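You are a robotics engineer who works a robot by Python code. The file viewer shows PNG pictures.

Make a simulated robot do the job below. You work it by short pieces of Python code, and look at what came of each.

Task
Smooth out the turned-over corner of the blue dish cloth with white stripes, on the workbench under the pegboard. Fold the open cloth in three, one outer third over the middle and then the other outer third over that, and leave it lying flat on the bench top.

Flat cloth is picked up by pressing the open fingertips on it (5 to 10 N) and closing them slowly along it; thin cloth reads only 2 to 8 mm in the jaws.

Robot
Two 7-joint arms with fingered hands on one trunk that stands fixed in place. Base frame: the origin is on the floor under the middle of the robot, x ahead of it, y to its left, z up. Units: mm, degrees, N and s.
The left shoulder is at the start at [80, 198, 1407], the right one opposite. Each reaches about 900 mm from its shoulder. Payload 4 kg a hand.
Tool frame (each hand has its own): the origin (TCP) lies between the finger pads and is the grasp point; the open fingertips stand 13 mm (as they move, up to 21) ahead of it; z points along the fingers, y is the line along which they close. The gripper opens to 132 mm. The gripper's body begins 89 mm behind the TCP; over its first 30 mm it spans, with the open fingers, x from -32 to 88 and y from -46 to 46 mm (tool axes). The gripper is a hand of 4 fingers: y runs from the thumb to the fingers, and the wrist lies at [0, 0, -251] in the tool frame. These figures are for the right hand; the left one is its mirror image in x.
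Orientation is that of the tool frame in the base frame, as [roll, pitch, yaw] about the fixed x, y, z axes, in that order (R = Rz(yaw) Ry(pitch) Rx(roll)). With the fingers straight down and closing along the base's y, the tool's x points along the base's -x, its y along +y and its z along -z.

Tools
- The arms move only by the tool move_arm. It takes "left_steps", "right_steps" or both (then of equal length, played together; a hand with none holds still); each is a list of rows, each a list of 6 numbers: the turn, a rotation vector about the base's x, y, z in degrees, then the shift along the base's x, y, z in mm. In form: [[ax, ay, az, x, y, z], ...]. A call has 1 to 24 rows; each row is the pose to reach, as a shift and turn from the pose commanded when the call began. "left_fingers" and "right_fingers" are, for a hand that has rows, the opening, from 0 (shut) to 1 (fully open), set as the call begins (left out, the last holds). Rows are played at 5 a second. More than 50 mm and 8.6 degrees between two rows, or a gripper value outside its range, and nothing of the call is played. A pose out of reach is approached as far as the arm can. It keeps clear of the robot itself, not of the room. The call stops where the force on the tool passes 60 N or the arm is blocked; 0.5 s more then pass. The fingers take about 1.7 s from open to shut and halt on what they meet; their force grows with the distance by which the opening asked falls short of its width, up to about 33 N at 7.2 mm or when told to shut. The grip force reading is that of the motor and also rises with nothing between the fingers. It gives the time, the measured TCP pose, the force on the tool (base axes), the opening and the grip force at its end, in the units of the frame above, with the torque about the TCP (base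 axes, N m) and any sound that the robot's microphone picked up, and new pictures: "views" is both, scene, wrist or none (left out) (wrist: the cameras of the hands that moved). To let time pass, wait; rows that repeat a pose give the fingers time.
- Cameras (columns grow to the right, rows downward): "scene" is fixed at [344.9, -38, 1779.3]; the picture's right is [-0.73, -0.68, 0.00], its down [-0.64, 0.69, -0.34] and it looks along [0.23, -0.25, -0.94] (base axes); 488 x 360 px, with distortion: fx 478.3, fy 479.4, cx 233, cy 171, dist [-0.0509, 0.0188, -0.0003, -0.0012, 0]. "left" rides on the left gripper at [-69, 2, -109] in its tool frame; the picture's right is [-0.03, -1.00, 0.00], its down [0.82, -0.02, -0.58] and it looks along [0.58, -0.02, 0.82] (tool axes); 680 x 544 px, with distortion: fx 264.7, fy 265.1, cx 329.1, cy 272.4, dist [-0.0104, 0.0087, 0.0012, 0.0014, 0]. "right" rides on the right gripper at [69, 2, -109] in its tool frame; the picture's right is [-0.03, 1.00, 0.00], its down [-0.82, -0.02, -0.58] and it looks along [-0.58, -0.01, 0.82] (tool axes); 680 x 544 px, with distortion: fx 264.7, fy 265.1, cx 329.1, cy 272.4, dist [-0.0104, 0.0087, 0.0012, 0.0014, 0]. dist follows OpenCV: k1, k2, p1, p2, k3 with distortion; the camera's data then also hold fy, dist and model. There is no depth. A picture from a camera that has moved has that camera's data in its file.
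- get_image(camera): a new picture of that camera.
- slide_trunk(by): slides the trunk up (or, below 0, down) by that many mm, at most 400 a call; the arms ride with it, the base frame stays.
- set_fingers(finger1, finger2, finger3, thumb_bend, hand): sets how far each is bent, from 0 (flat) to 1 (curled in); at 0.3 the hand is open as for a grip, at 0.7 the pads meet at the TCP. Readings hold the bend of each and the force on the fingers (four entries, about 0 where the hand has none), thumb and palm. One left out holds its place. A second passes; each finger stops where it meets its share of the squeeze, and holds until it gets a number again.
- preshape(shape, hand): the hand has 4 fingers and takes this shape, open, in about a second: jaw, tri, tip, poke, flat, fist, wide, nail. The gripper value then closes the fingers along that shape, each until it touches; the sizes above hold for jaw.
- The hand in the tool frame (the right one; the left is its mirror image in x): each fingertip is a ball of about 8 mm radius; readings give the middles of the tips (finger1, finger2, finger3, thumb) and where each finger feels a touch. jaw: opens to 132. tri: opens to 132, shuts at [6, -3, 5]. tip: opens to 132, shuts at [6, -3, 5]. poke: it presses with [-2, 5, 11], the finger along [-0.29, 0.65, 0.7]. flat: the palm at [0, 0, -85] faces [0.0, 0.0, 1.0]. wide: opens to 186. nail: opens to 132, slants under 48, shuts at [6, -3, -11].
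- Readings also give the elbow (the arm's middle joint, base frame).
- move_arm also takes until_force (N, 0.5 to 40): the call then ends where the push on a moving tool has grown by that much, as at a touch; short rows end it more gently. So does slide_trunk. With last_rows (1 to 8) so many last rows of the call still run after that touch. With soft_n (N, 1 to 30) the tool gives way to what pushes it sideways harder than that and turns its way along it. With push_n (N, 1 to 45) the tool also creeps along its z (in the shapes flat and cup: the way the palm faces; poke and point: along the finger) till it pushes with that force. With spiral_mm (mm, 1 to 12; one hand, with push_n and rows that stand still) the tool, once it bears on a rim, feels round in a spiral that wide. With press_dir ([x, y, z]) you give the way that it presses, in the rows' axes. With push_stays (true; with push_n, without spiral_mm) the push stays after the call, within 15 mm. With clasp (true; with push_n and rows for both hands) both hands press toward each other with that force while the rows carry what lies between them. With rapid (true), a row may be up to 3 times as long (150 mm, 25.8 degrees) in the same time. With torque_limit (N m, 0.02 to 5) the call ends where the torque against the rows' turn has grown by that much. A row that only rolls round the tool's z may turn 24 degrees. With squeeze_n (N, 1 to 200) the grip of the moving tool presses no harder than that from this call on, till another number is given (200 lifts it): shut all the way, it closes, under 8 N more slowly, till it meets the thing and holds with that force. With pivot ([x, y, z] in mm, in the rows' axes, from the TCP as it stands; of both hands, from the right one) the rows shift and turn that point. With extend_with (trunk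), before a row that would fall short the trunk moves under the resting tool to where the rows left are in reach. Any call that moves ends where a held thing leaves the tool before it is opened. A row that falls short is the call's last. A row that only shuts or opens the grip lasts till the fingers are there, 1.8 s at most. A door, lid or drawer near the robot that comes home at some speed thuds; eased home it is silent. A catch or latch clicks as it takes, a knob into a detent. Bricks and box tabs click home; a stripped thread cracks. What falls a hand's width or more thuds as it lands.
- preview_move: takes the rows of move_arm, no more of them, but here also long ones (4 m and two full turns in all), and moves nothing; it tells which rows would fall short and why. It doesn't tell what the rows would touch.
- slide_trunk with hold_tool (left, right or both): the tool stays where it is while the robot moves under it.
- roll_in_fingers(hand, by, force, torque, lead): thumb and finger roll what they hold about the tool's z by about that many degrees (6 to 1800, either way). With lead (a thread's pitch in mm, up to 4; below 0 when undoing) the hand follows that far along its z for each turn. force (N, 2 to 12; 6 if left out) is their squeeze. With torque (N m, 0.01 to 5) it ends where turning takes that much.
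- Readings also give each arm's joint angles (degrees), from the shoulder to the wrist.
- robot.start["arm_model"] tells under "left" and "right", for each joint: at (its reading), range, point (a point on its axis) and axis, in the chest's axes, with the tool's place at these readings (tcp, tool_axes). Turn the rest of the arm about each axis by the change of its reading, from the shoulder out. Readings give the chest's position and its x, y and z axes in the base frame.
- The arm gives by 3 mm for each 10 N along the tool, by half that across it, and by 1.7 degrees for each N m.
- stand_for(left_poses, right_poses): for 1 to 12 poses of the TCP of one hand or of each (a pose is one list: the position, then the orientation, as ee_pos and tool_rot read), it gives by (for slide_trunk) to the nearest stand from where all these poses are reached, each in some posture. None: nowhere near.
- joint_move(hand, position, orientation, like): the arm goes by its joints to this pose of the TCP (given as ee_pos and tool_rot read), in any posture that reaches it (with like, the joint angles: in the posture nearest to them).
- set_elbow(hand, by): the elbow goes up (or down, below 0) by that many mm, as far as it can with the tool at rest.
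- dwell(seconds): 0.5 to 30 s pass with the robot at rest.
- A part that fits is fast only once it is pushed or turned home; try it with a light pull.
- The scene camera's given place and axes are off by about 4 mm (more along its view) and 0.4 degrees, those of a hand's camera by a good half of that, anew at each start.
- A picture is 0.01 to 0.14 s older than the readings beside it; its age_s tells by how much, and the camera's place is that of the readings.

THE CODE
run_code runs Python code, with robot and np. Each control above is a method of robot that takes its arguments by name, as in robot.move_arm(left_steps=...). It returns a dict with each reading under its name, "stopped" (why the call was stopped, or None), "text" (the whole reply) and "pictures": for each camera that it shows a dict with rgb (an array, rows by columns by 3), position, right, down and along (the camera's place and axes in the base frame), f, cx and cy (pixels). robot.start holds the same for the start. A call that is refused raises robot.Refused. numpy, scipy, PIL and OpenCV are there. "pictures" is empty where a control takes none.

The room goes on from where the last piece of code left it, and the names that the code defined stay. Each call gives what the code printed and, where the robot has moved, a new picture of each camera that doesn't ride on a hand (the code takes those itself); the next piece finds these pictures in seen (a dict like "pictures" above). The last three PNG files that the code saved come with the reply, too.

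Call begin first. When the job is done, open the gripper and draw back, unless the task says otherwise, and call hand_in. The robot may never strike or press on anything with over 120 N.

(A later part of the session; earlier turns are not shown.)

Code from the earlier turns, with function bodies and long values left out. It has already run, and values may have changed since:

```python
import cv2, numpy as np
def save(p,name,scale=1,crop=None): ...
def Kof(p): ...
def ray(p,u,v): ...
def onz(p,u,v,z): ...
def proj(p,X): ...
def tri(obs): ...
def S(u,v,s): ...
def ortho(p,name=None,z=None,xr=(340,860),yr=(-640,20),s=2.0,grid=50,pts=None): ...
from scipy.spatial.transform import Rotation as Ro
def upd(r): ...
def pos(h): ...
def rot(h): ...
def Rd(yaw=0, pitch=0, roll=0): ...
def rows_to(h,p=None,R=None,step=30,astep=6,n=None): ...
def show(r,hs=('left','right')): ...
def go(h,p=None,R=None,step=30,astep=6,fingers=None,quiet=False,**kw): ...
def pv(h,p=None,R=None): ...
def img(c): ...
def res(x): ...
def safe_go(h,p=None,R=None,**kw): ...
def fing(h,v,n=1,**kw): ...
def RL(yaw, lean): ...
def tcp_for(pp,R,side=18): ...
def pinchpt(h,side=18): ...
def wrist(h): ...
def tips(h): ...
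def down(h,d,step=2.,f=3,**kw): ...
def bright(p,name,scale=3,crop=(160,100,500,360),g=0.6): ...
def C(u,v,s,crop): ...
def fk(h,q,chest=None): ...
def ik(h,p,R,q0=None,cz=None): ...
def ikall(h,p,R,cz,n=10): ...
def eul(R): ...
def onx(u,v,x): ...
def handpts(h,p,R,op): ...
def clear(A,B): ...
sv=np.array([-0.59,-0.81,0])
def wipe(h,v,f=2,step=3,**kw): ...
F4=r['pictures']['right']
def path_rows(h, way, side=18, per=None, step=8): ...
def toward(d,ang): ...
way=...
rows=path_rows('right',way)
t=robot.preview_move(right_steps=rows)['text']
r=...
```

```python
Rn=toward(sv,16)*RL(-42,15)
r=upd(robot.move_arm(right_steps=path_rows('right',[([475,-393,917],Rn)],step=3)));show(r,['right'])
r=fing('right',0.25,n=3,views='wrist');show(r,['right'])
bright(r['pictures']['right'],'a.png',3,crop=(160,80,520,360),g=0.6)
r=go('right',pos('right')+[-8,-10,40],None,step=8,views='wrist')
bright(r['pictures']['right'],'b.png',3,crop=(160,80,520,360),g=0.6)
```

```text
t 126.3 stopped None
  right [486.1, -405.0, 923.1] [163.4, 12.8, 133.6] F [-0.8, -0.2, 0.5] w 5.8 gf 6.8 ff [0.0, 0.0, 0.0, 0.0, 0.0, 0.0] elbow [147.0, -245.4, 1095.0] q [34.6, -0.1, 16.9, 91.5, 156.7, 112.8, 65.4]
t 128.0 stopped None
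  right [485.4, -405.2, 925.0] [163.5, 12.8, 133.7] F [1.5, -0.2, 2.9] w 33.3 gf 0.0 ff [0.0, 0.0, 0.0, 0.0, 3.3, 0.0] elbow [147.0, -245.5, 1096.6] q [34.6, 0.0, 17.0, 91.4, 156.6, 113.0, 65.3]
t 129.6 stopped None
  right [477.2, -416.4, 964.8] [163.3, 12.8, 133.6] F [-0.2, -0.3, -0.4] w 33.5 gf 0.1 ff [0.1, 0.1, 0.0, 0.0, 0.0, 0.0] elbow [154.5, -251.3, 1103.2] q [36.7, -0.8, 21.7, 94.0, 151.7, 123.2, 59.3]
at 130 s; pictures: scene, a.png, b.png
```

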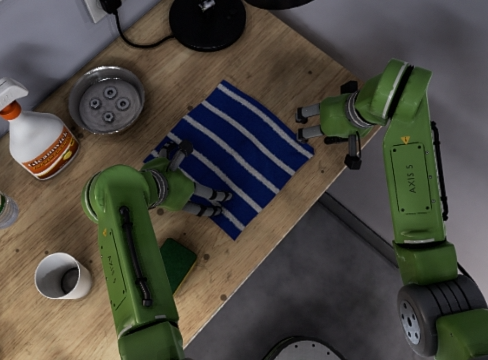

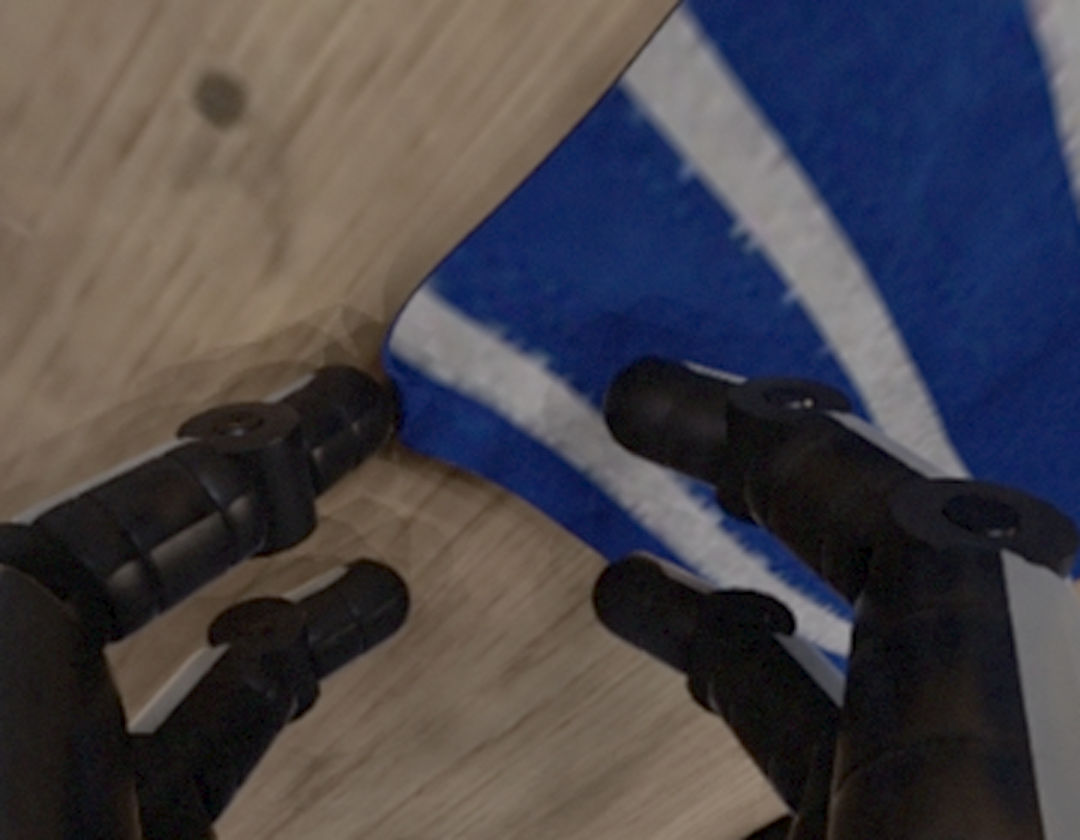

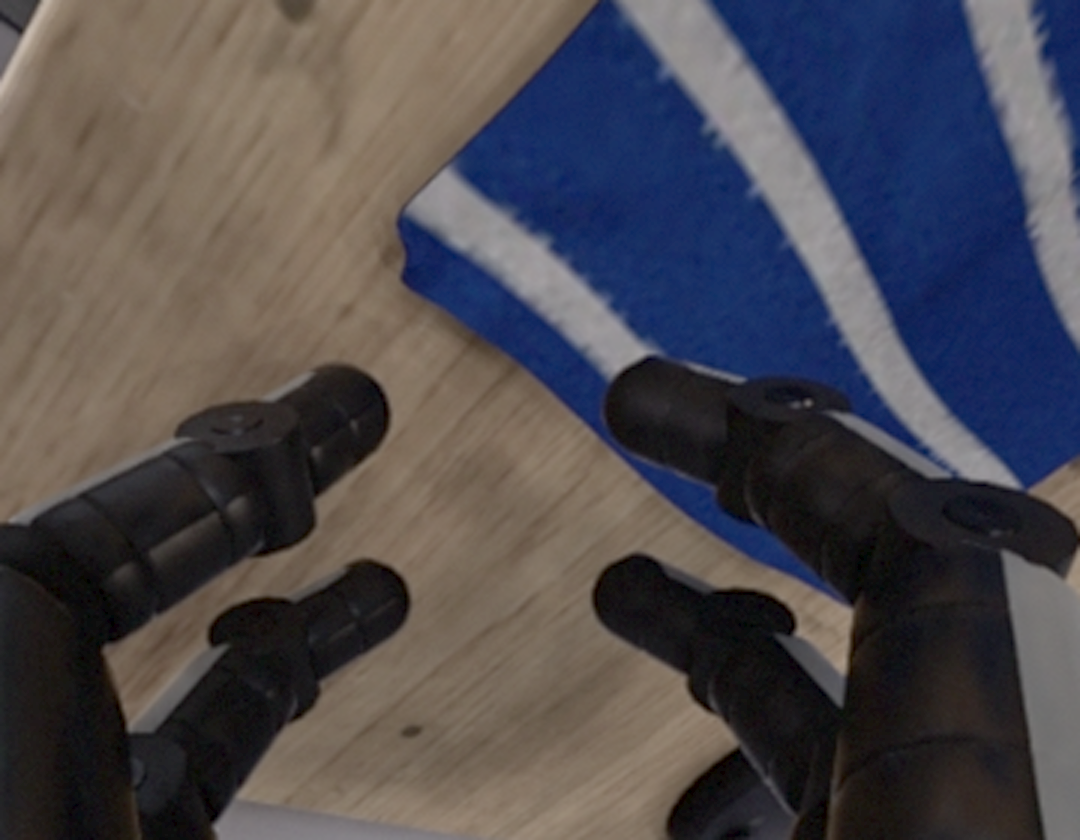

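```python
r=go('left',pos('left')+[0,0,25],None,step=5)
r=safe_go('left',[570,-190,1020],RL(-90,35),views='wrist')
G1=r['pictures']['left'];ortho(G1,'a.png',z=901.5,xr=(420,740),yr=(-460,-130),s=3.2)
r=safe_go('left',[540,-70,1040],RL(-80,35))
r=safe_go('right',[430,-400,1000],RL(0,10),fingers=1.0,views='both')
G2=r['pictures']['scene'];ortho(G2,'b.png',z=901.5,xr=(420,740),yr=(-460,-130),s=3.2)
G3=r['pictures']['right'];bright(G3,'c.png',3,crop=(200,150,560,420),g=0.6)
```

```text
t 130.9 stopped None
  left [594.2, -201.3, 944.2] [-179.9, 32.2, 90.1] F [0.1, -0.4, -0.3] w 129.4 gf 0.0 ff [0.0, 0.1, 0.0, 0.0, 0.0, 0.1] elbow [331.0, 70.8, 1250.9] q [-27.2, 43.5, 19.7, 15.9, 53.4, -78.4, 39.9]
t 132.0 stopped None
  left [567.3, -188.7, 1020.0] [179.9, 34.7, 90.3] F [-0.7, -1.4, 0.3] w 129.4 gf 0.1 ff [0.0, 0.0, 0.0, 0.0, 0.0, 0.1] elbow [287.8, 94.8, 1243.3] q [-26.6, 22.1, 49.7, 22.1, 59.2, -93.5, 52.6]
t 133.6 stopped None
  left [540.2, -70.1, 1040.0] [179.9, 35.4, 99.4] F [-0.3, 1.0, 0.4] w 129.4 gf 0.0 ff [0.0, 0.0, 0.0, 0.0, 0.1, 0.0] elbow [217.4, 159.1, 1216.5] q [-16.0, -8.4, 74.9, 35.6, 63.9, -103.4, 60.2]
t 135.5 stopped None
  right [430.4, -401.5, 999.0] [-179.3, 9.9, -179.6] F [0.4, -0.2, 0.4] w 131.6 gf 0.0 ff [0.0, 0.1, 0.1, 0.1, 0.0, 0.0] elbow [148.2, -242.0, 1124.1] q [33.3, -10.8, 40.4, 90.8, 127.5, 145.3, 0.8]
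at 136 s; pictures: scene, a.png, b.png, c.png
```

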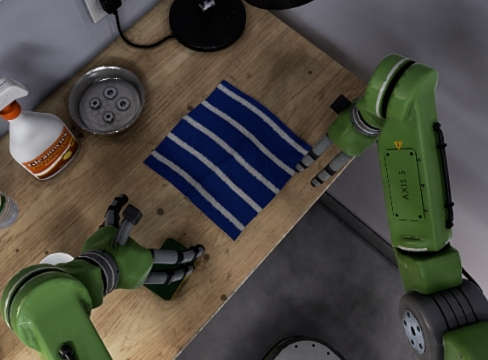

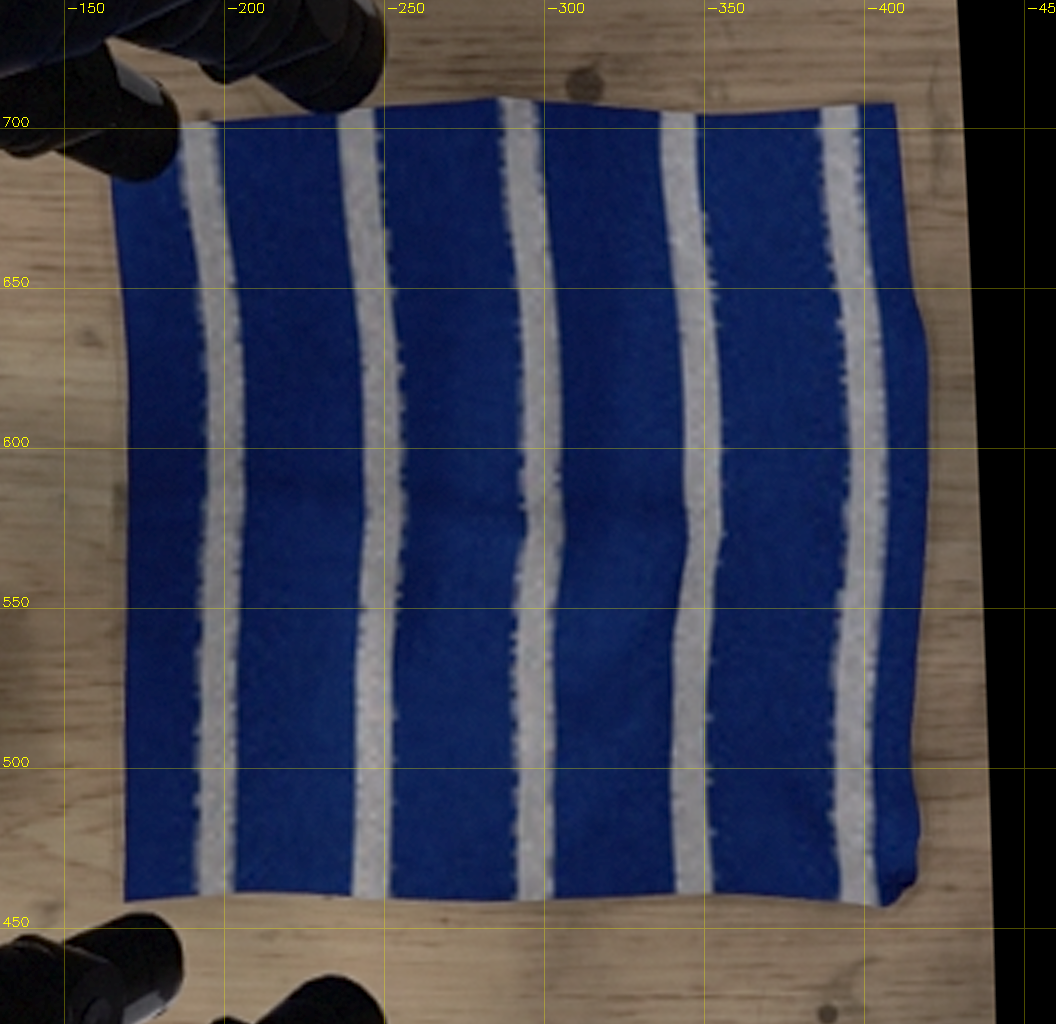

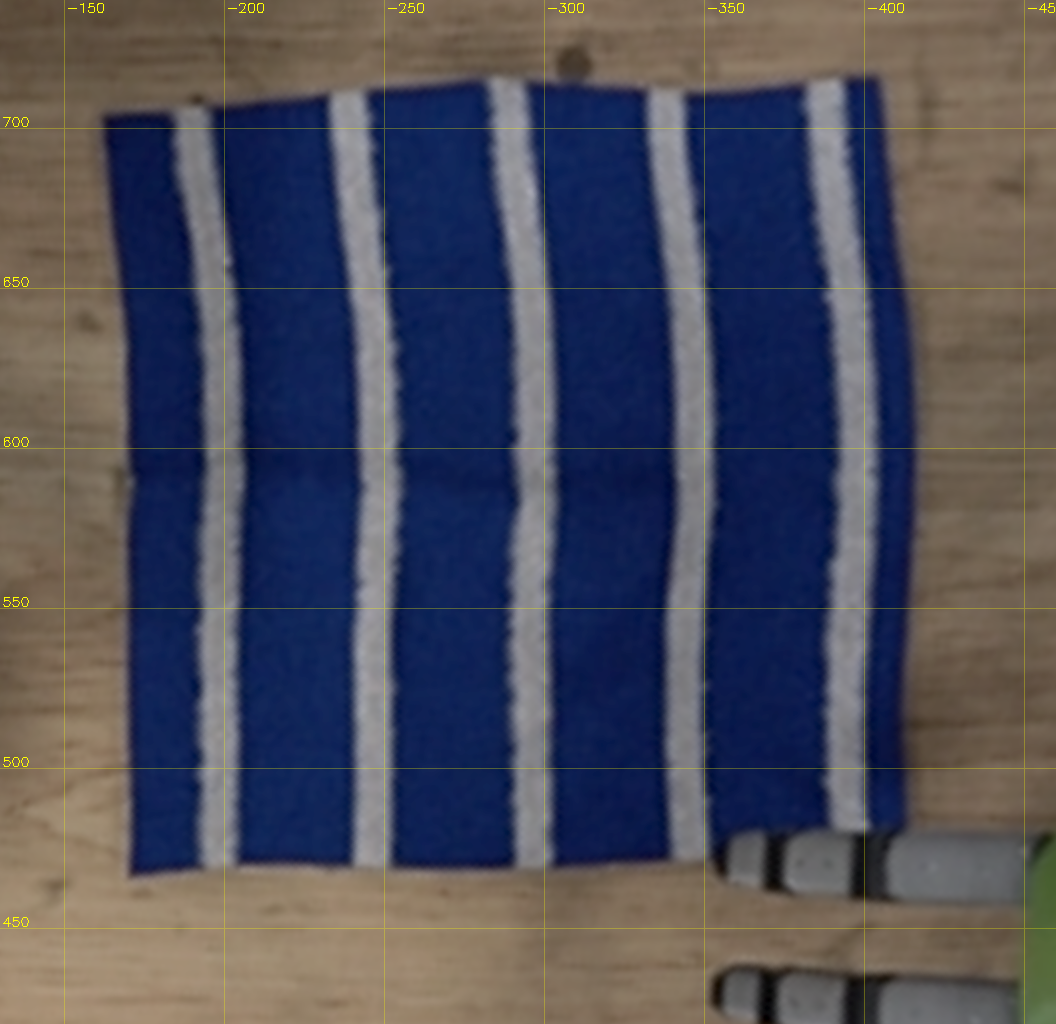

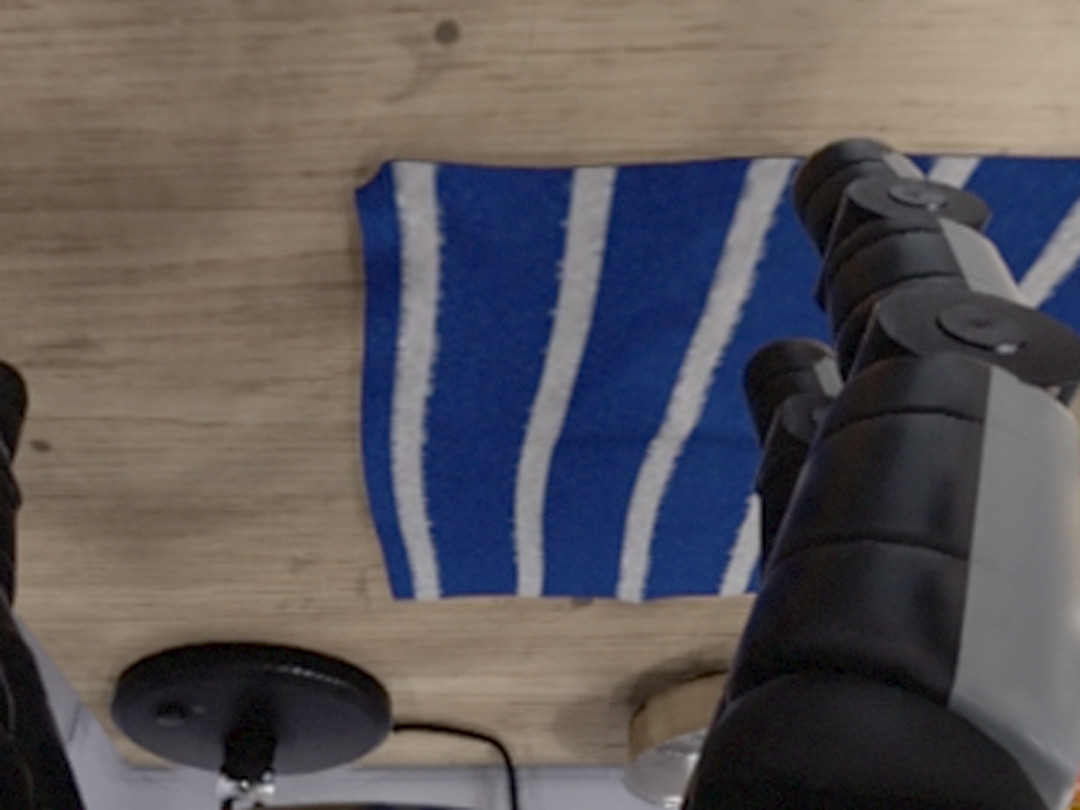

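```python
def press(h,f,n=5,**kw): return upd(robot.move_arm(**{h+'_steps':[[0]*6]*n},push_n=f,press_dir=[0,0,-1],**kw))
R=RL(90,0)
r=safe_go('right',[460,-340,985],RL(45,0),fingers=0.3)
r=safe_go('right',[505,-300,935],R)
for lean in (0,-5,-10,-15):
    R=RL(90,lean)
    go('right',tcp_for([505,-282,917],R,-18),R,step=6,quiet=True)
    r=down('right',10,1,2)
    r=press('right',8,6);print(lean,r['right_tool_rot'],r['right_ft_force'],r['right_finger forces'],r.get('right_touch'),tips('right')[:,2].round(1),r['right_fingertips'])
    go('right',pos('right')+[0,0,8],None,quiet=True)
show(r,['right'])
```

```text
t 137.6 stopped None
  right [459.8, -336.7, 984.6] [179.4, 0.1, -135.4] F [-0.8, 0.6, -0.3] w 41.9 gf 0.9 ff [0.1, 0.0, 0.1, 0.0, 0.1, 0.1] elbow [180.4, -236.4, 1152.0] q [20.5, -9.7, 51.3, 71.6, 118.8, 149.7, -36.7]
t 139.8 stopped None
  right [506.0, -300.9, 934.6] [-179.7, 0.3, -89.7] F [1.1, -0.2, -0.2] w 39.5 gf 0.1 ff [0.0, 0.0, 0.0, 0.0, 0.0, 0.0] elbow [206.0, -230.3, 1143.9] q [13.9, -2.2, 42.8, 64.0, 132.4, 131.6, -62.1]
0 [179.9, 0.0, -89.9] [-1.1, -1.3, 8.0] [0.0, 0.1, 0.0, 0.1, 0.0, 0.0] None [909.5 909.2 909.1 909.9] [[18.0, 27.7, 4.8], [-18.6, 28.1, 5.1], [-18.4, -28.9, 5.1], [17.1, -28.0, 4.4]]
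-5 [180.0, -5.4, -90.3] [-0.7, 0.3, 6.6] [0.1, 0.0, 0.0, 0.1, 0.0, 0.0] None [913.8 909.9 910.3 914.1] [[18.0, 27.7, 4.8], [-18.5, 27.4, 5.3], [-17.6, -26.6, 5.0], [17.1, -28.0, 4.4]]
-10 [-179.9, -9.5, -90.2] [-0.6, -1.1, 6.9] [0.0, 1.0, 2.6, 0.1, 0.0, 0.0] [None, [-23.5, 26.1, 14.1], [-23.2, -26.9, 14.2], None] [916.5 910.  911.  916.8] [[18.0, 27.7, 4.8], [-18.7, 27.3, 5.2], [-18.1, -26.1, 4.4], [17.1, -28.0, 4.4]]
-15 [179.9, -14.9, -89.7] [-2.1, -0.6, 9.1] [0.0, 3.6, 3.9, 0.0, 0.0, 0.1] [None, [-22.7, 28.4, 14.1], [-22.8, -27.5, 13.3], None] [919.6 909.8 910.  919.7] [[18.0, 27.7, 4.8], [-17.2, 29.2, 5.6], [-18.3, -26.9, 5.0], [17.1, -28.0, 4.4]]
t 161.2 stopped None
  right [506.1, -298.3, 919.6] [179.9, -14.9, -89.7] F [-2.1, -0.6, 9.1] w 39.3 gf 0.0 ff [0.0, 3.6, 3.9, 0.0, 0.0, 0.1] elbow [200.8, -208.0, 1137.2] q [4.8, -3.3, 40.0, 65.1, 121.2, 124.6, -51.6]
at 162 s; pictures: scene
```

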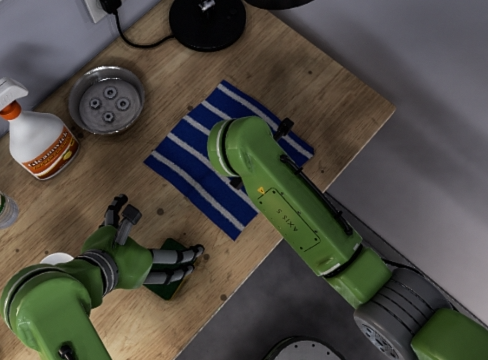

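```python
def reach(h,pp,R,side,cz,q0):
    best=None
    for dq in ([0]*7,[0,25,-25,0,0,0,0],[0,-20,20,10,0,0,0]):
        q,e,pts=ik(h,tcp_for(pp,R,side),R,np.array(q0)+dq,cz)
        if best is None or e<best[1]: best=(q,e)
        if e<0.5: break
    return best
qL=[-30,30,30,25,60,-110,50];qR=[10,0,40,60,125,130,-55]
for cz in (1420,1370,1320,1270,1220):
    sL=[(x,reach('left',[x,-205,910],RL(-90,8),18,cz,qL)[1]) for x in (430,480,520,540,560,580,600)]
    sR=[(x,reach('right',[x,-375,910],RL(90,-8),-18,cz,qR)[1]) for x in (430,480,520,560,600,640)]
    print(cz,'L',sL,'\n     R',sR)
```

```text
1420 L [(430, 0.0), (480, 0.0), (520, 0.0), (540, 2.5), (560, 13.2), (580, 24.2), (600, 35.4)] 
     R [(430, 0.0), (480, 0.0), (520, 0.0), (560, 0.0), (600, 0.0), (640, 0.0)]
1370 L [(430, 0.0), (480, 0.0), (520, 0.0), (540, 0.0), (560, 0.2), (580, 11.2), (600, 22.4)] 
     R [(430, 0.0), (480, 0.0), (520, 0.0), (560, 0.0), (600, 0.0), (640, 0.0)]
1320 L [(430, 0.0), (480, 0.0), (520, 0.0), (540, 0.0), (560, 0.0), (580, 1.1), (600, 12.4)] 
     R [(430, 0.0), (480, 0.0), (520, 0.0), (560, 0.0), (600, 0.0), (640, 0.0)]
1270 L [(430, 0.0), (480, 0.0), (520, 0.0), (540, 0.0), (560, 0.0), (580, 0.0), (600, 5.2)] 
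     R [(430, 0.0), (480, 0.0), (520, 0.0), (560, 0.0), (600, 0.0), (640, 0.0)]
1220 L [(430, 0.0), (480, 0.0), (520, 0.0), (540, 0.0), (560, 0.0), (580, 0.0), (600, 0.9)] 
     R [(430, 0.0), (480, 0.0), (520, 0.0), (560, 0.0), (600, 0.0), (640, 0.0)]
at 162 s; pictures: none, as the robot has not moved
```

```python
go('right',pos('right')+[0,0,20],None,fingers=0.04)
R=RL(45,14)
r=safe_go('right',tcp_for([485,-388,925],R),R)
r=go('right',tcp_for([485,-388,916],R),R,step=4)
r=down('right',9,1,1.5)
r=press('right',2,3);show(r,['right'])
r=wipe('right',[-33,-33,0],2,step=3,views='wrist');show(r,['right'])
r=go('right',pos('right')+[0,0,30],None,step=8)
r=safe_go('right',[450,-385,975],RL(20,5),fingers=0.6,views='both')
bright(r['pictures']['right'],'a.png',3,crop=(160,80,520,360),g=0.6)
ortho(r['pictures']['right'],'b.png',z=901.5,xr=(420,560),yr=(-460,-320),s=6,grid=20)
```

```text
t 162.7 stopped None
  right [504.6, -296.7, 943.4] [179.9, -15.1, -89.7] F [-0.9, -0.4, 0.8] w 11.3 gf 0.0 ff [0.0, 0.1, 0.0, 0.1, 0.0, 0.0] elbow [198.6, -205.8, 1142.8] q [4.5, -5.2, 44.3, 66.0, 117.5, 130.0, -55.6]
t 165.0 stopped None
  right [495.2, -378.8, 934.7] [179.9, 13.8, -135.2] F [0.9, -1.0, -0.8] w 6.4 gf 0.1 ff [0.0, 0.0, 0.1, 0.0, 0.0, 0.1] elbow [190.2, -265.4, 1134.4] q [31.0, 1.0, 33.8, 70.8, 148.2, 127.4, -27.9]
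t 166.3 stopped None
  right [496.8, -374.7, 925.9] [179.8, 13.8, -135.2] F [-0.6, -0.8, 0.0] w 6.4 gf 0.0 ff [0.1, 0.0, 0.0, 0.0, 0.0, 0.0] elbow [187.7, -261.8, 1130.8] q [30.6, 1.4, 32.5, 70.5, 149.5, 125.3, -26.5]
t 169.3 stopped None
  right [496.6, -375.5, 919.9] [179.9, 13.8, -135.2] F [0.9, 0.0, 1.5] w 5.8 gf 0.1 ff [0.0, 0.0, 0.0, 0.0, 0.6, 0.0] elbow [191.5, -261.4, 1127.5] q [30.5, 1.8, 31.6, 70.1, 150.3, 123.9, -25.8]
t 173.0 stopped None
  right [463.2, -408.5, 920.1] [-180.0, 13.8, -135.2] F [0.3, 0.2, 4.1] w 5.8 gf 0.2 ff [0.1, 0.0, 0.0, 0.1, 1.5, 0.2] elbow [173.0, -270.1, 1125.4] q [36.6, -0.9, 33.5, 71.2, 149.1, 126.5, -33.2]
t 174.2 stopped None
  right [463.8, -408.1, 948.3] [179.9, 13.8, -135.3] F [0.3, 0.6, 0.1] w 4.6 gf 0.0 ff [0.1, 0.0, 0.0, 0.0, 0.0, 0.0] elbow [177.6, -269.0, 1134.4] q [36.6, -2.0, 37.8, 72.1, 145.0, 133.2, -36.6]
t 175.7 stopped None
  right [450.3, -387.1, 975.1] [-179.8, 5.1, -159.7] F [0.4, 0.6, -0.4] w 78.8 gf 0.0 ff [0.0, 0.0, 0.0, 0.1, 0.1, 0.0] elbow [170.9, -247.8, 1132.7] q [29.4, -7.9, 43.5, 78.5, 127.9, 143.0, -14.3]
at 176 s; pictures: scene, a.png, b.png
```

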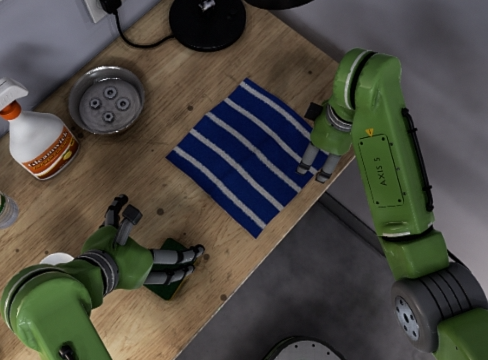

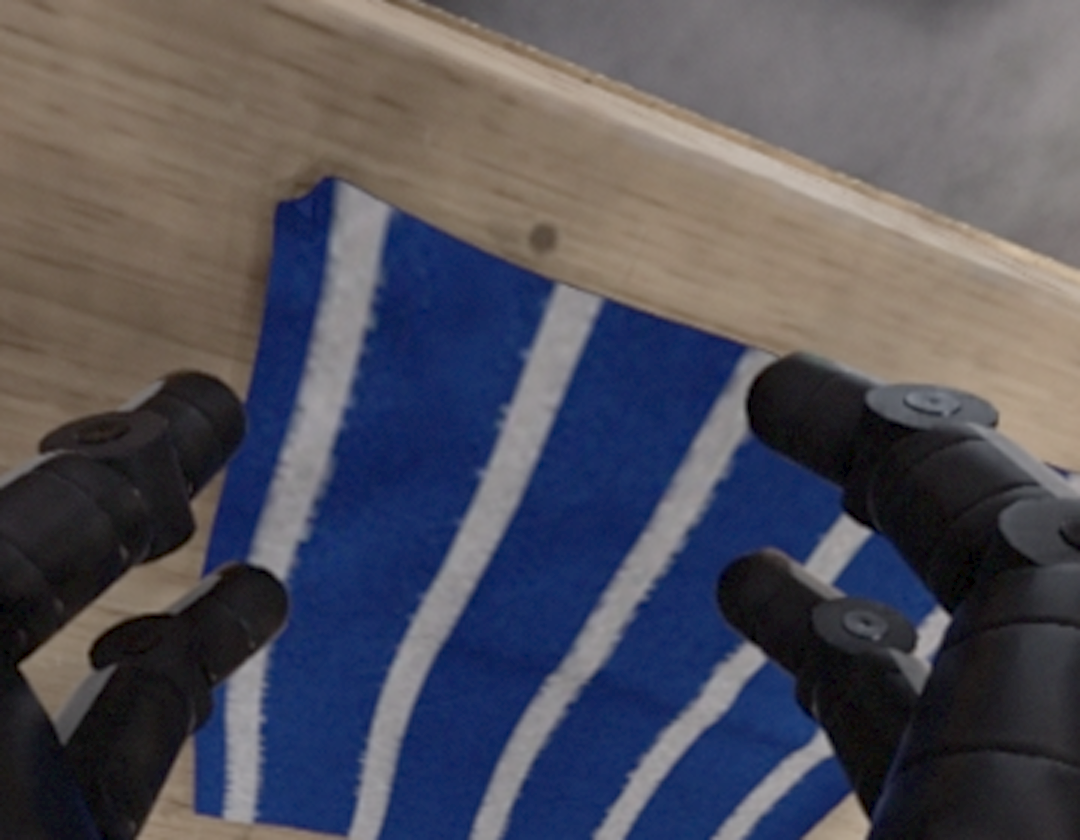

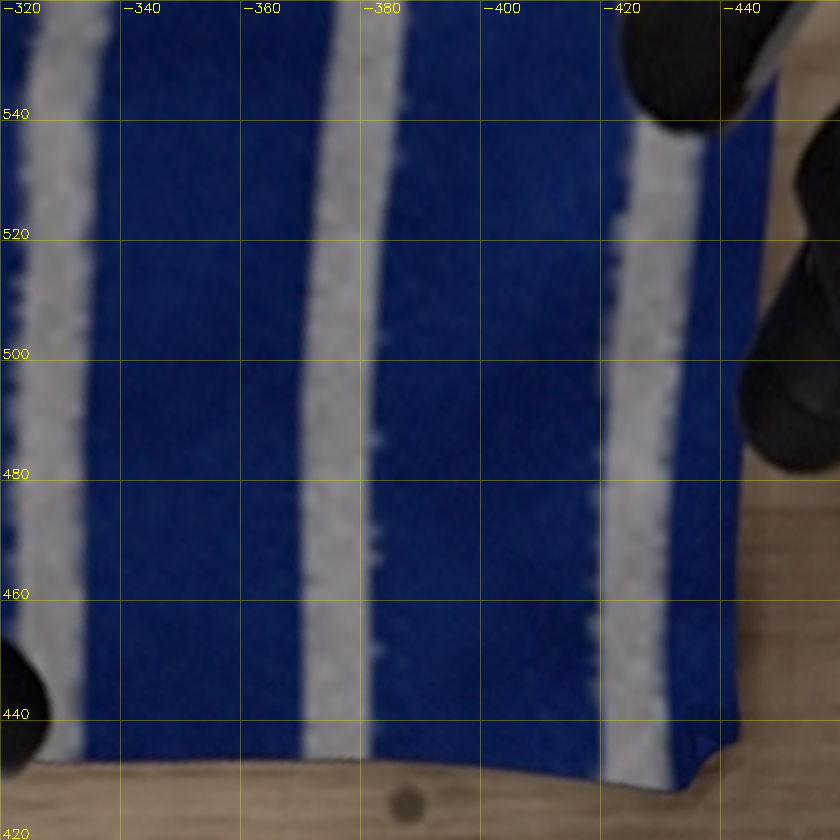

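```python
r=upd(robot.slide_trunk(by=-60,hold_tool='both'));show(r);print(r['chest position'])
R=RL(-90,8)
r=safe_go('left',tcp_for([470,-215,975],R),R,fingers=0.3,views='wrist')
H1=r['pictures']['left'];ortho(H1,'a.png',z=901.5,xr=(380,700),yr=(-480,-80),s=3)
```

```text
t 178.1 stopped None
  left [538.4, -71.0, 1041.6] [179.9, 35.4, 99.5] F [-0.8, 0.4, 0.4] w 129.4 gf 0.1 ff [0.1, 0.0, 0.1, 0.1, 0.0, 0.0] elbow [221.0, 158.4, 1197.2] q [-16.0, -7.7, 75.5, 38.2, 66.0, -108.2, 64.5]
  right [450.1, -386.1, 975.4] [-180.0, 5.2, -159.6] F [-0.5, 0.9, 0.0] w 79.1 gf 0.1 ff [0.0, 0.0, 0.0, 0.0, 0.1, 0.1] elbow [178.5, -251.8, 1118.8] q [29.4, -7.3, 45.5, 79.4, 121.2, 151.4, -20.8]
[2.8, -1.1, 1394.3]
t 180.1 stopped None
  left [470.9, -231.2, 981.7] [179.9, 8.1, 89.9] F [1.1, 0.1, 0.3] w 38.9 gf 0.0 ff [0.1, 0.0, 0.0, 0.0, 0.0, 0.0] elbow [251.4, 23.9, 1243.5] q [-45.2, 25.7, 52.4, 16.4, 40.1, -107.6, 79.7]
at 180 s; pictures: scene, a.png
```

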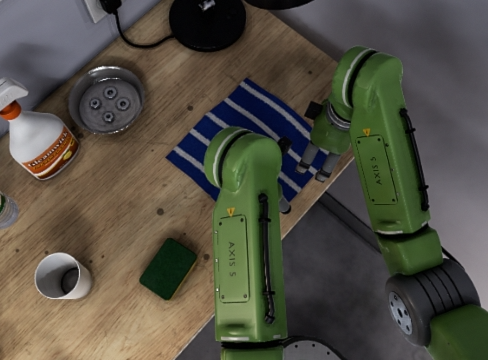

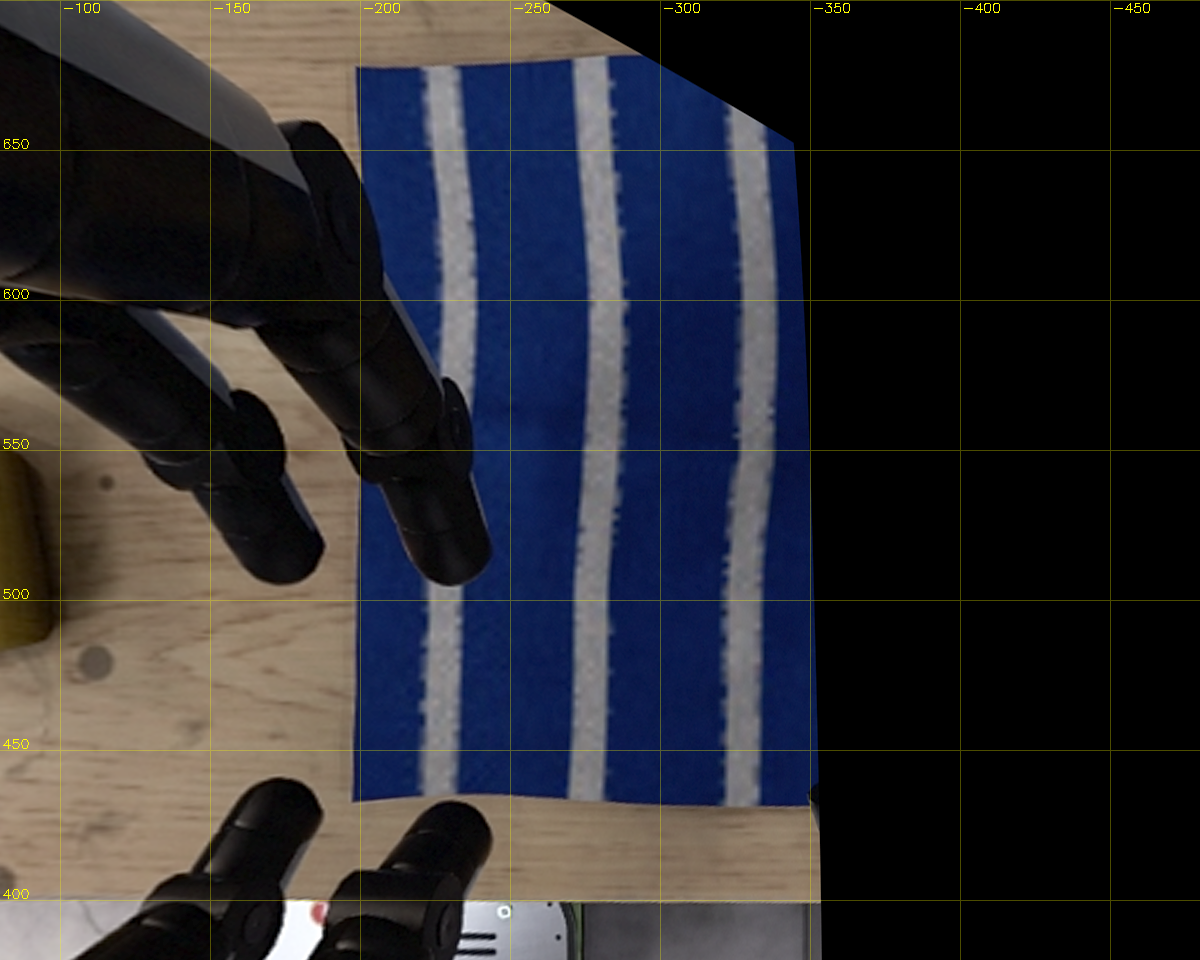

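```python
R=RL(-90,25)
r=safe_go('left',[553,-226,975],R)
r=upd(robot.preshape(shape='wide',hand='left'));print(r['left_fingertips'])
T=tips('left');print(T.round(1))
r=go('left',pos('left')+[0,-214-T[1:3,1].mean(),918-T[1:3,2].mean()],R,step=8)
r=down('left',14,1,2)
r=press('left',8,5,push_stays=True,views='wrist');show(r,['left']);print(tips('left').round(1))
R=RL(62,24)
r=safe_go('right',tcp_for([446,-412,940],R),R,fingers=0.04)
r=go('right',tcp_for([444,-416,916],R),R,step=6,views='wrist')
bright(r['pictures']['right'],'a.png',3,crop=(160,80,520,360),g=0.6)
```

```text
t 181.4 stopped None
  left [554.5, -225.4, 975.1] [179.9, 24.4, 89.8] F [0.1, 0.1, 0.0] w 41.0 gf 0.0 ff [0.0, 0.1, 0.1, 0.0, 0.0, 0.0] elbow [296.8, 51.1, 1237.6] q [-33.9, 33.1, 39.0, 18.7, 48.2, -92.3, 59.0]
[[-17.8, 101.3, -11.2], [18.6, 99.9, -11.3], [18.3, -100.9, -12.2], [-18.7, -97.7, -9.5]]
[[ 655.8 -237.2  992.6]
 [ 654.6 -204.   977.7]
 [ 453.8 -203.3  978.3]
 [ 456.8 -238.1  991.1]]
t 184.5 stopped None
  left [552.8, -238.0, 914.9] [-179.8, 25.0, 90.4] F [0.3, 0.6, 0.7] w 184.9 gf 0.0 ff [0.0, 0.1, 0.0, 0.0, 0.0, 0.0] elbow [310.5, 42.1, 1227.5] q [-34.8, 40.6, 23.8, 16.7, 44.9, -80.0, 51.8]
t 189.4 stopped None
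  left [554.8, -238.7, 904.0] [180.0, 25.3, 90.4] F [0.4, 0.2, 8.8] w 184.8 gf 0.0 ff [0.0, 0.0, 0.0, 0.0, 0.0, 0.0] elbow [312.1, 35.1, 1228.1] q [-34.7, 44.4, 18.3, 15.8, 44.3, -76.6, 49.4]
[[ 656.2 -249.3  921.7]
 [ 657.6 -215.6  908.3]
 [ 452.5 -217.6  908.4]
 [ 453.9 -249.3  924.3]]
t 191.7 stopped None
  right [453.9, -399.4, 952.8] [180.0, 24.0, -118.3] F [-0.7, -0.6, -0.4] w 5.9 gf 0.0 ff [0.0, 0.1, 0.0, 0.0, 0.0, 0.0] elbow [180.4, -286.5, 1121.8] q [42.0, -1.1, 41.5, 67.8, 146.1, 146.7, -64.1]
t 193.2 stopped None
  right [450.1, -402.6, 927.5] [179.9, 24.0, -117.7] F [0.8, -0.8, 0.5] w 5.9 gf 0.1 ff [0.0, 0.0, 0.0, 0.0, 0.1, 0.0] elbow [175.4, -288.0, 1112.6] q [42.5, 0.2, 37.3, 67.4, 149.8, 141.2, -62.3]
at 193 s; pictures: scene, a.png
```

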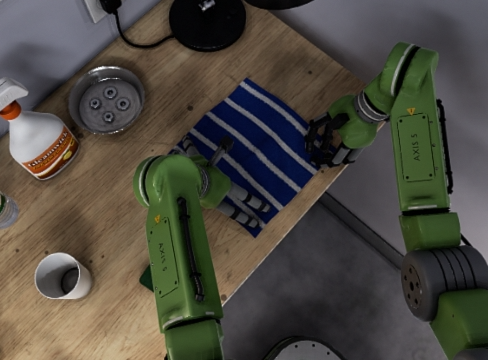

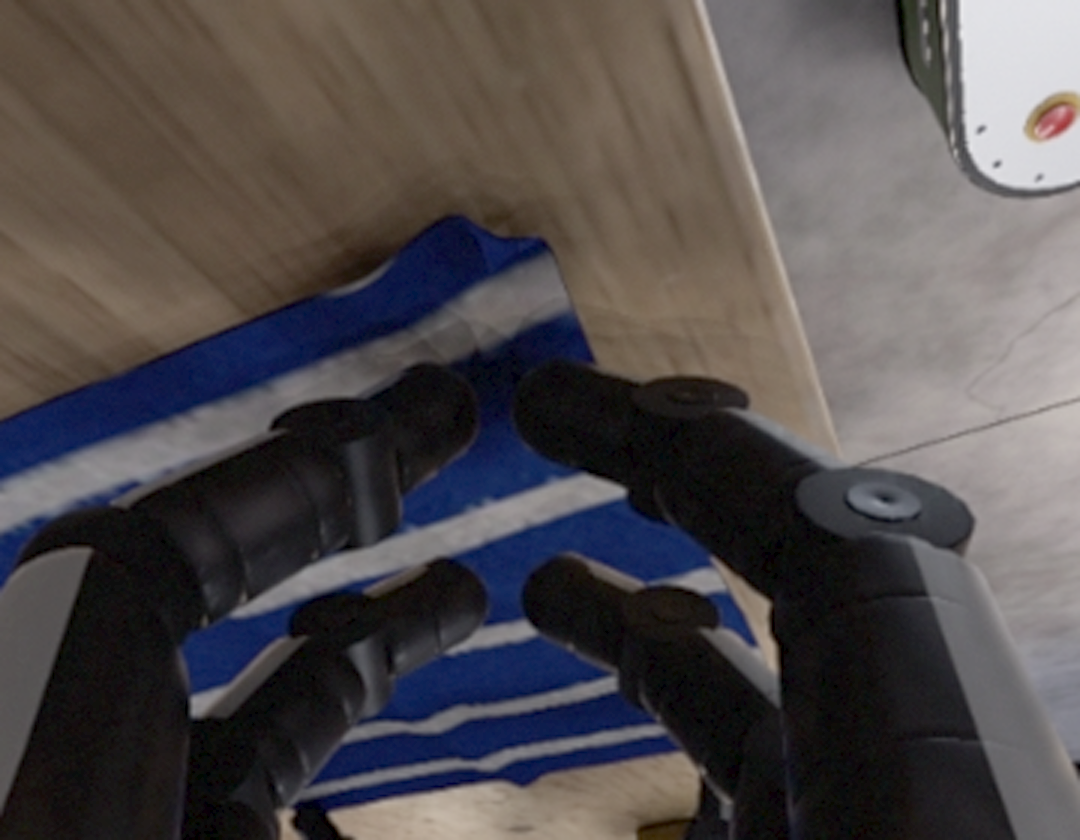

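```python
r=go('right',pos('right')+[6,-3,0],None)
r=down('right',9,1,1.5)
r=press('right',2,3);show(r,['right'])
r=wipe('right',[-19,-31,0],2,step=2.5);show(r)
r=go('right',pos('right')+[0,0,12],None,step=6)
r=go('right',pos('right')+[19,31,6],None,step=10,views='wrist')
bright(r['pictures']['right'],'a.png',3,crop=(160,80,520,360),g=0.6)
```

```text
t 193.9 stopped None
  right [456.1, -406.6, 926.9] [179.9, 24.0, -117.6] F [0.5, 0.1, 0.1] w 5.9 gf 0.0 ff [0.0, 0.1, 0.1, 0.0, 0.0, 0.1] elbow [179.8, -289.6, 1117.5] q [42.3, 1.9, 36.3, 66.2, 150.4, 140.3, -61.6]
t 197.2 stopped None
  right [455.6, -406.1, 923.1] [180.0, 23.9, -117.7] F [-0.4, -0.1, 1.5] w 5.0 gf 0.0 ff [1.0, 0.1, 0.0, 0.1, 1.4, 0.0] elbow [181.6, -286.9, 1115.4] q [42.3, 1.9, 35.6, 66.3, 151.1, 139.1, -61.0]
t 200.7 stopped None
  left [555.1, -239.4, 904.1] [-179.7, 25.3, 90.6] F [-1.3, -0.2, 9.2] w 184.6 gf 0.2 ff [0.0, 0.1, 0.1, 0.0, 0.0, 0.0] elbow [314.9, 35.6, 1229.4] q [-34.6, 44.8, 17.8, 15.5, 44.5, -76.6, 49.2]
  right [436.4, -437.3, 922.0] [180.0, 24.0, -117.7] F [0.8, 0.4, 3.1] w 5.4 gf 0.1 ff [0.0, 0.0, 0.0, 0.0, 3.2, 0.0] elbow [180.7, -299.6, 1120.2] q [46.9, 3.3, 36.3, 63.3, 149.3, 141.0, -67.1]
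t 201.6 stopped None
  right [437.7, -435.7, 933.6] [179.9, 24.0, -117.8] F [-0.7, -0.6, 0.1] w 6.2 gf 0.1 ff [0.1, 0.1, 0.0, 0.0, 0.0, 0.0] elbow [180.1, -303.3, 1123.9] q [46.7, 2.6, 38.4, 63.4, 147.4, 143.8, -68.4]
t 203.1 stopped None
  right [456.1, -403.9, 939.4] [179.9, 24.0, -117.8] F [-0.6, 0.0, 0.1] w 6.3 gf 0.1 ff [0.1, 0.2, 0.0, 0.1, 0.0, 0.0] elbow [184.9, -290.5, 1118.5] q [42.1, 1.2, 38.5, 66.6, 148.3, 143.4, -62.9]
at 203 s; pictures: scene, a.png
```

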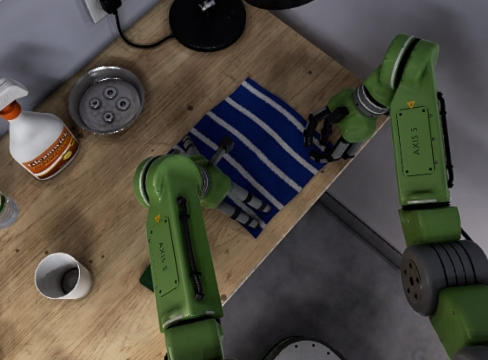

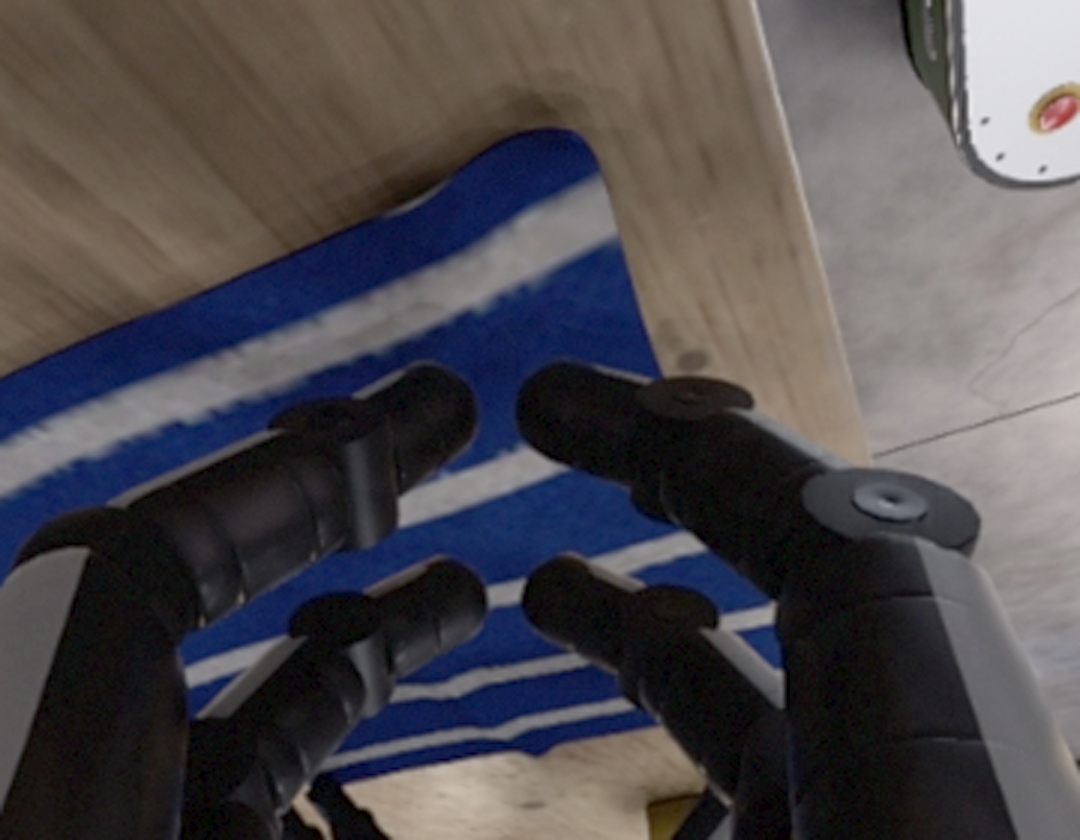

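```python
r=safe_go('right',[440,-440,1000],RL(75,10),fingers=0.22)
r=wipe('left',[-7,55,0],6,step=3);show(r,['left'])
r=go('left',pos('left')+[0,0,30],None,step=6)
r=safe_go('left',[545,-200,1020],RL(-90,35),views='wrist')
H2=r['pictures']['left'];ortho(H2,'a.png',z=901.5,xr=(380,700),yr=(-440,-80),s=3)
r=safe_go('left',[500,-20,1060],RL(-90,30),views='scene')
H3=r['pictures']['scene'];ortho(H3,'b.png',z=901.5,xr=(380,700),yr=(-440,-80),s=3)
```

```text
t 204.5 stopped None
  right [438.6, -440.9, 1001.6] [180.0, 10.0, -104.9] F [0.4, -0.4, -0.3] w 29.9 gf 0.1 ff [0.1, 0.0, 0.0, 0.1, 0.0, 0.1] elbow [198.2, -291.5, 1169.4] q [39.3, -3.1, 60.0, 54.8, 123.8, 155.0, -86.5]
t 208.8 stopped None
  left [545.9, -181.6, 905.0] [-180.0, 25.4, 90.4] F [-0.1, 0.2, 6.1] w 184.8 gf 0.1 ff [0.1, 0.0, 0.0, 0.0, 0.0, 0.1] elbow [286.5, 75.4, 1193.8] q [-30.3, 26.3, 32.7, 26.1, 47.9, -86.5, 51.4]
t 210.4 stopped None
  left [546.2, -183.2, 930.8] [-179.7, 25.4, 90.3] F [0.8, 0.6, 0.4] w 183.8 gf 0.1 ff [0.0, 0.1, 0.0, 0.0, 0.0, 0.0] elbow [281.8, 80.8, 1199.9] q [-30.2, 23.6, 38.4, 27.2, 49.6, -91.5, 54.9]
t 211.8 stopped None
  left [546.5, -199.4, 1021.3] [-179.9, 35.0, 90.3] F [-0.3, -0.1, -0.2] w 184.5 gf 0.1 ff [0.1, 0.0, 0.1, 0.0, 0.1, 0.1] elbow [270.6, 94.1, 1210.8] q [-28.4, 17.5, 51.1, 31.0, 60.9, -98.8, 59.3]
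t 213.8 stopped None
  left [499.8, -20.6, 1058.8] [179.6, 30.0, 89.5] F [0.1, -0.1, 0.2] w 184.5 gf 0.0 ff [0.0, 0.0, 0.1, 0.1, 0.0, 0.0] elbow [207.1, 170.2, 1199.0] q [-12.3, -13.7, 80.5, 44.1, 75.3, -127.4, 65.7]
at 214 s; pictures: scene, a.png, b.png
```

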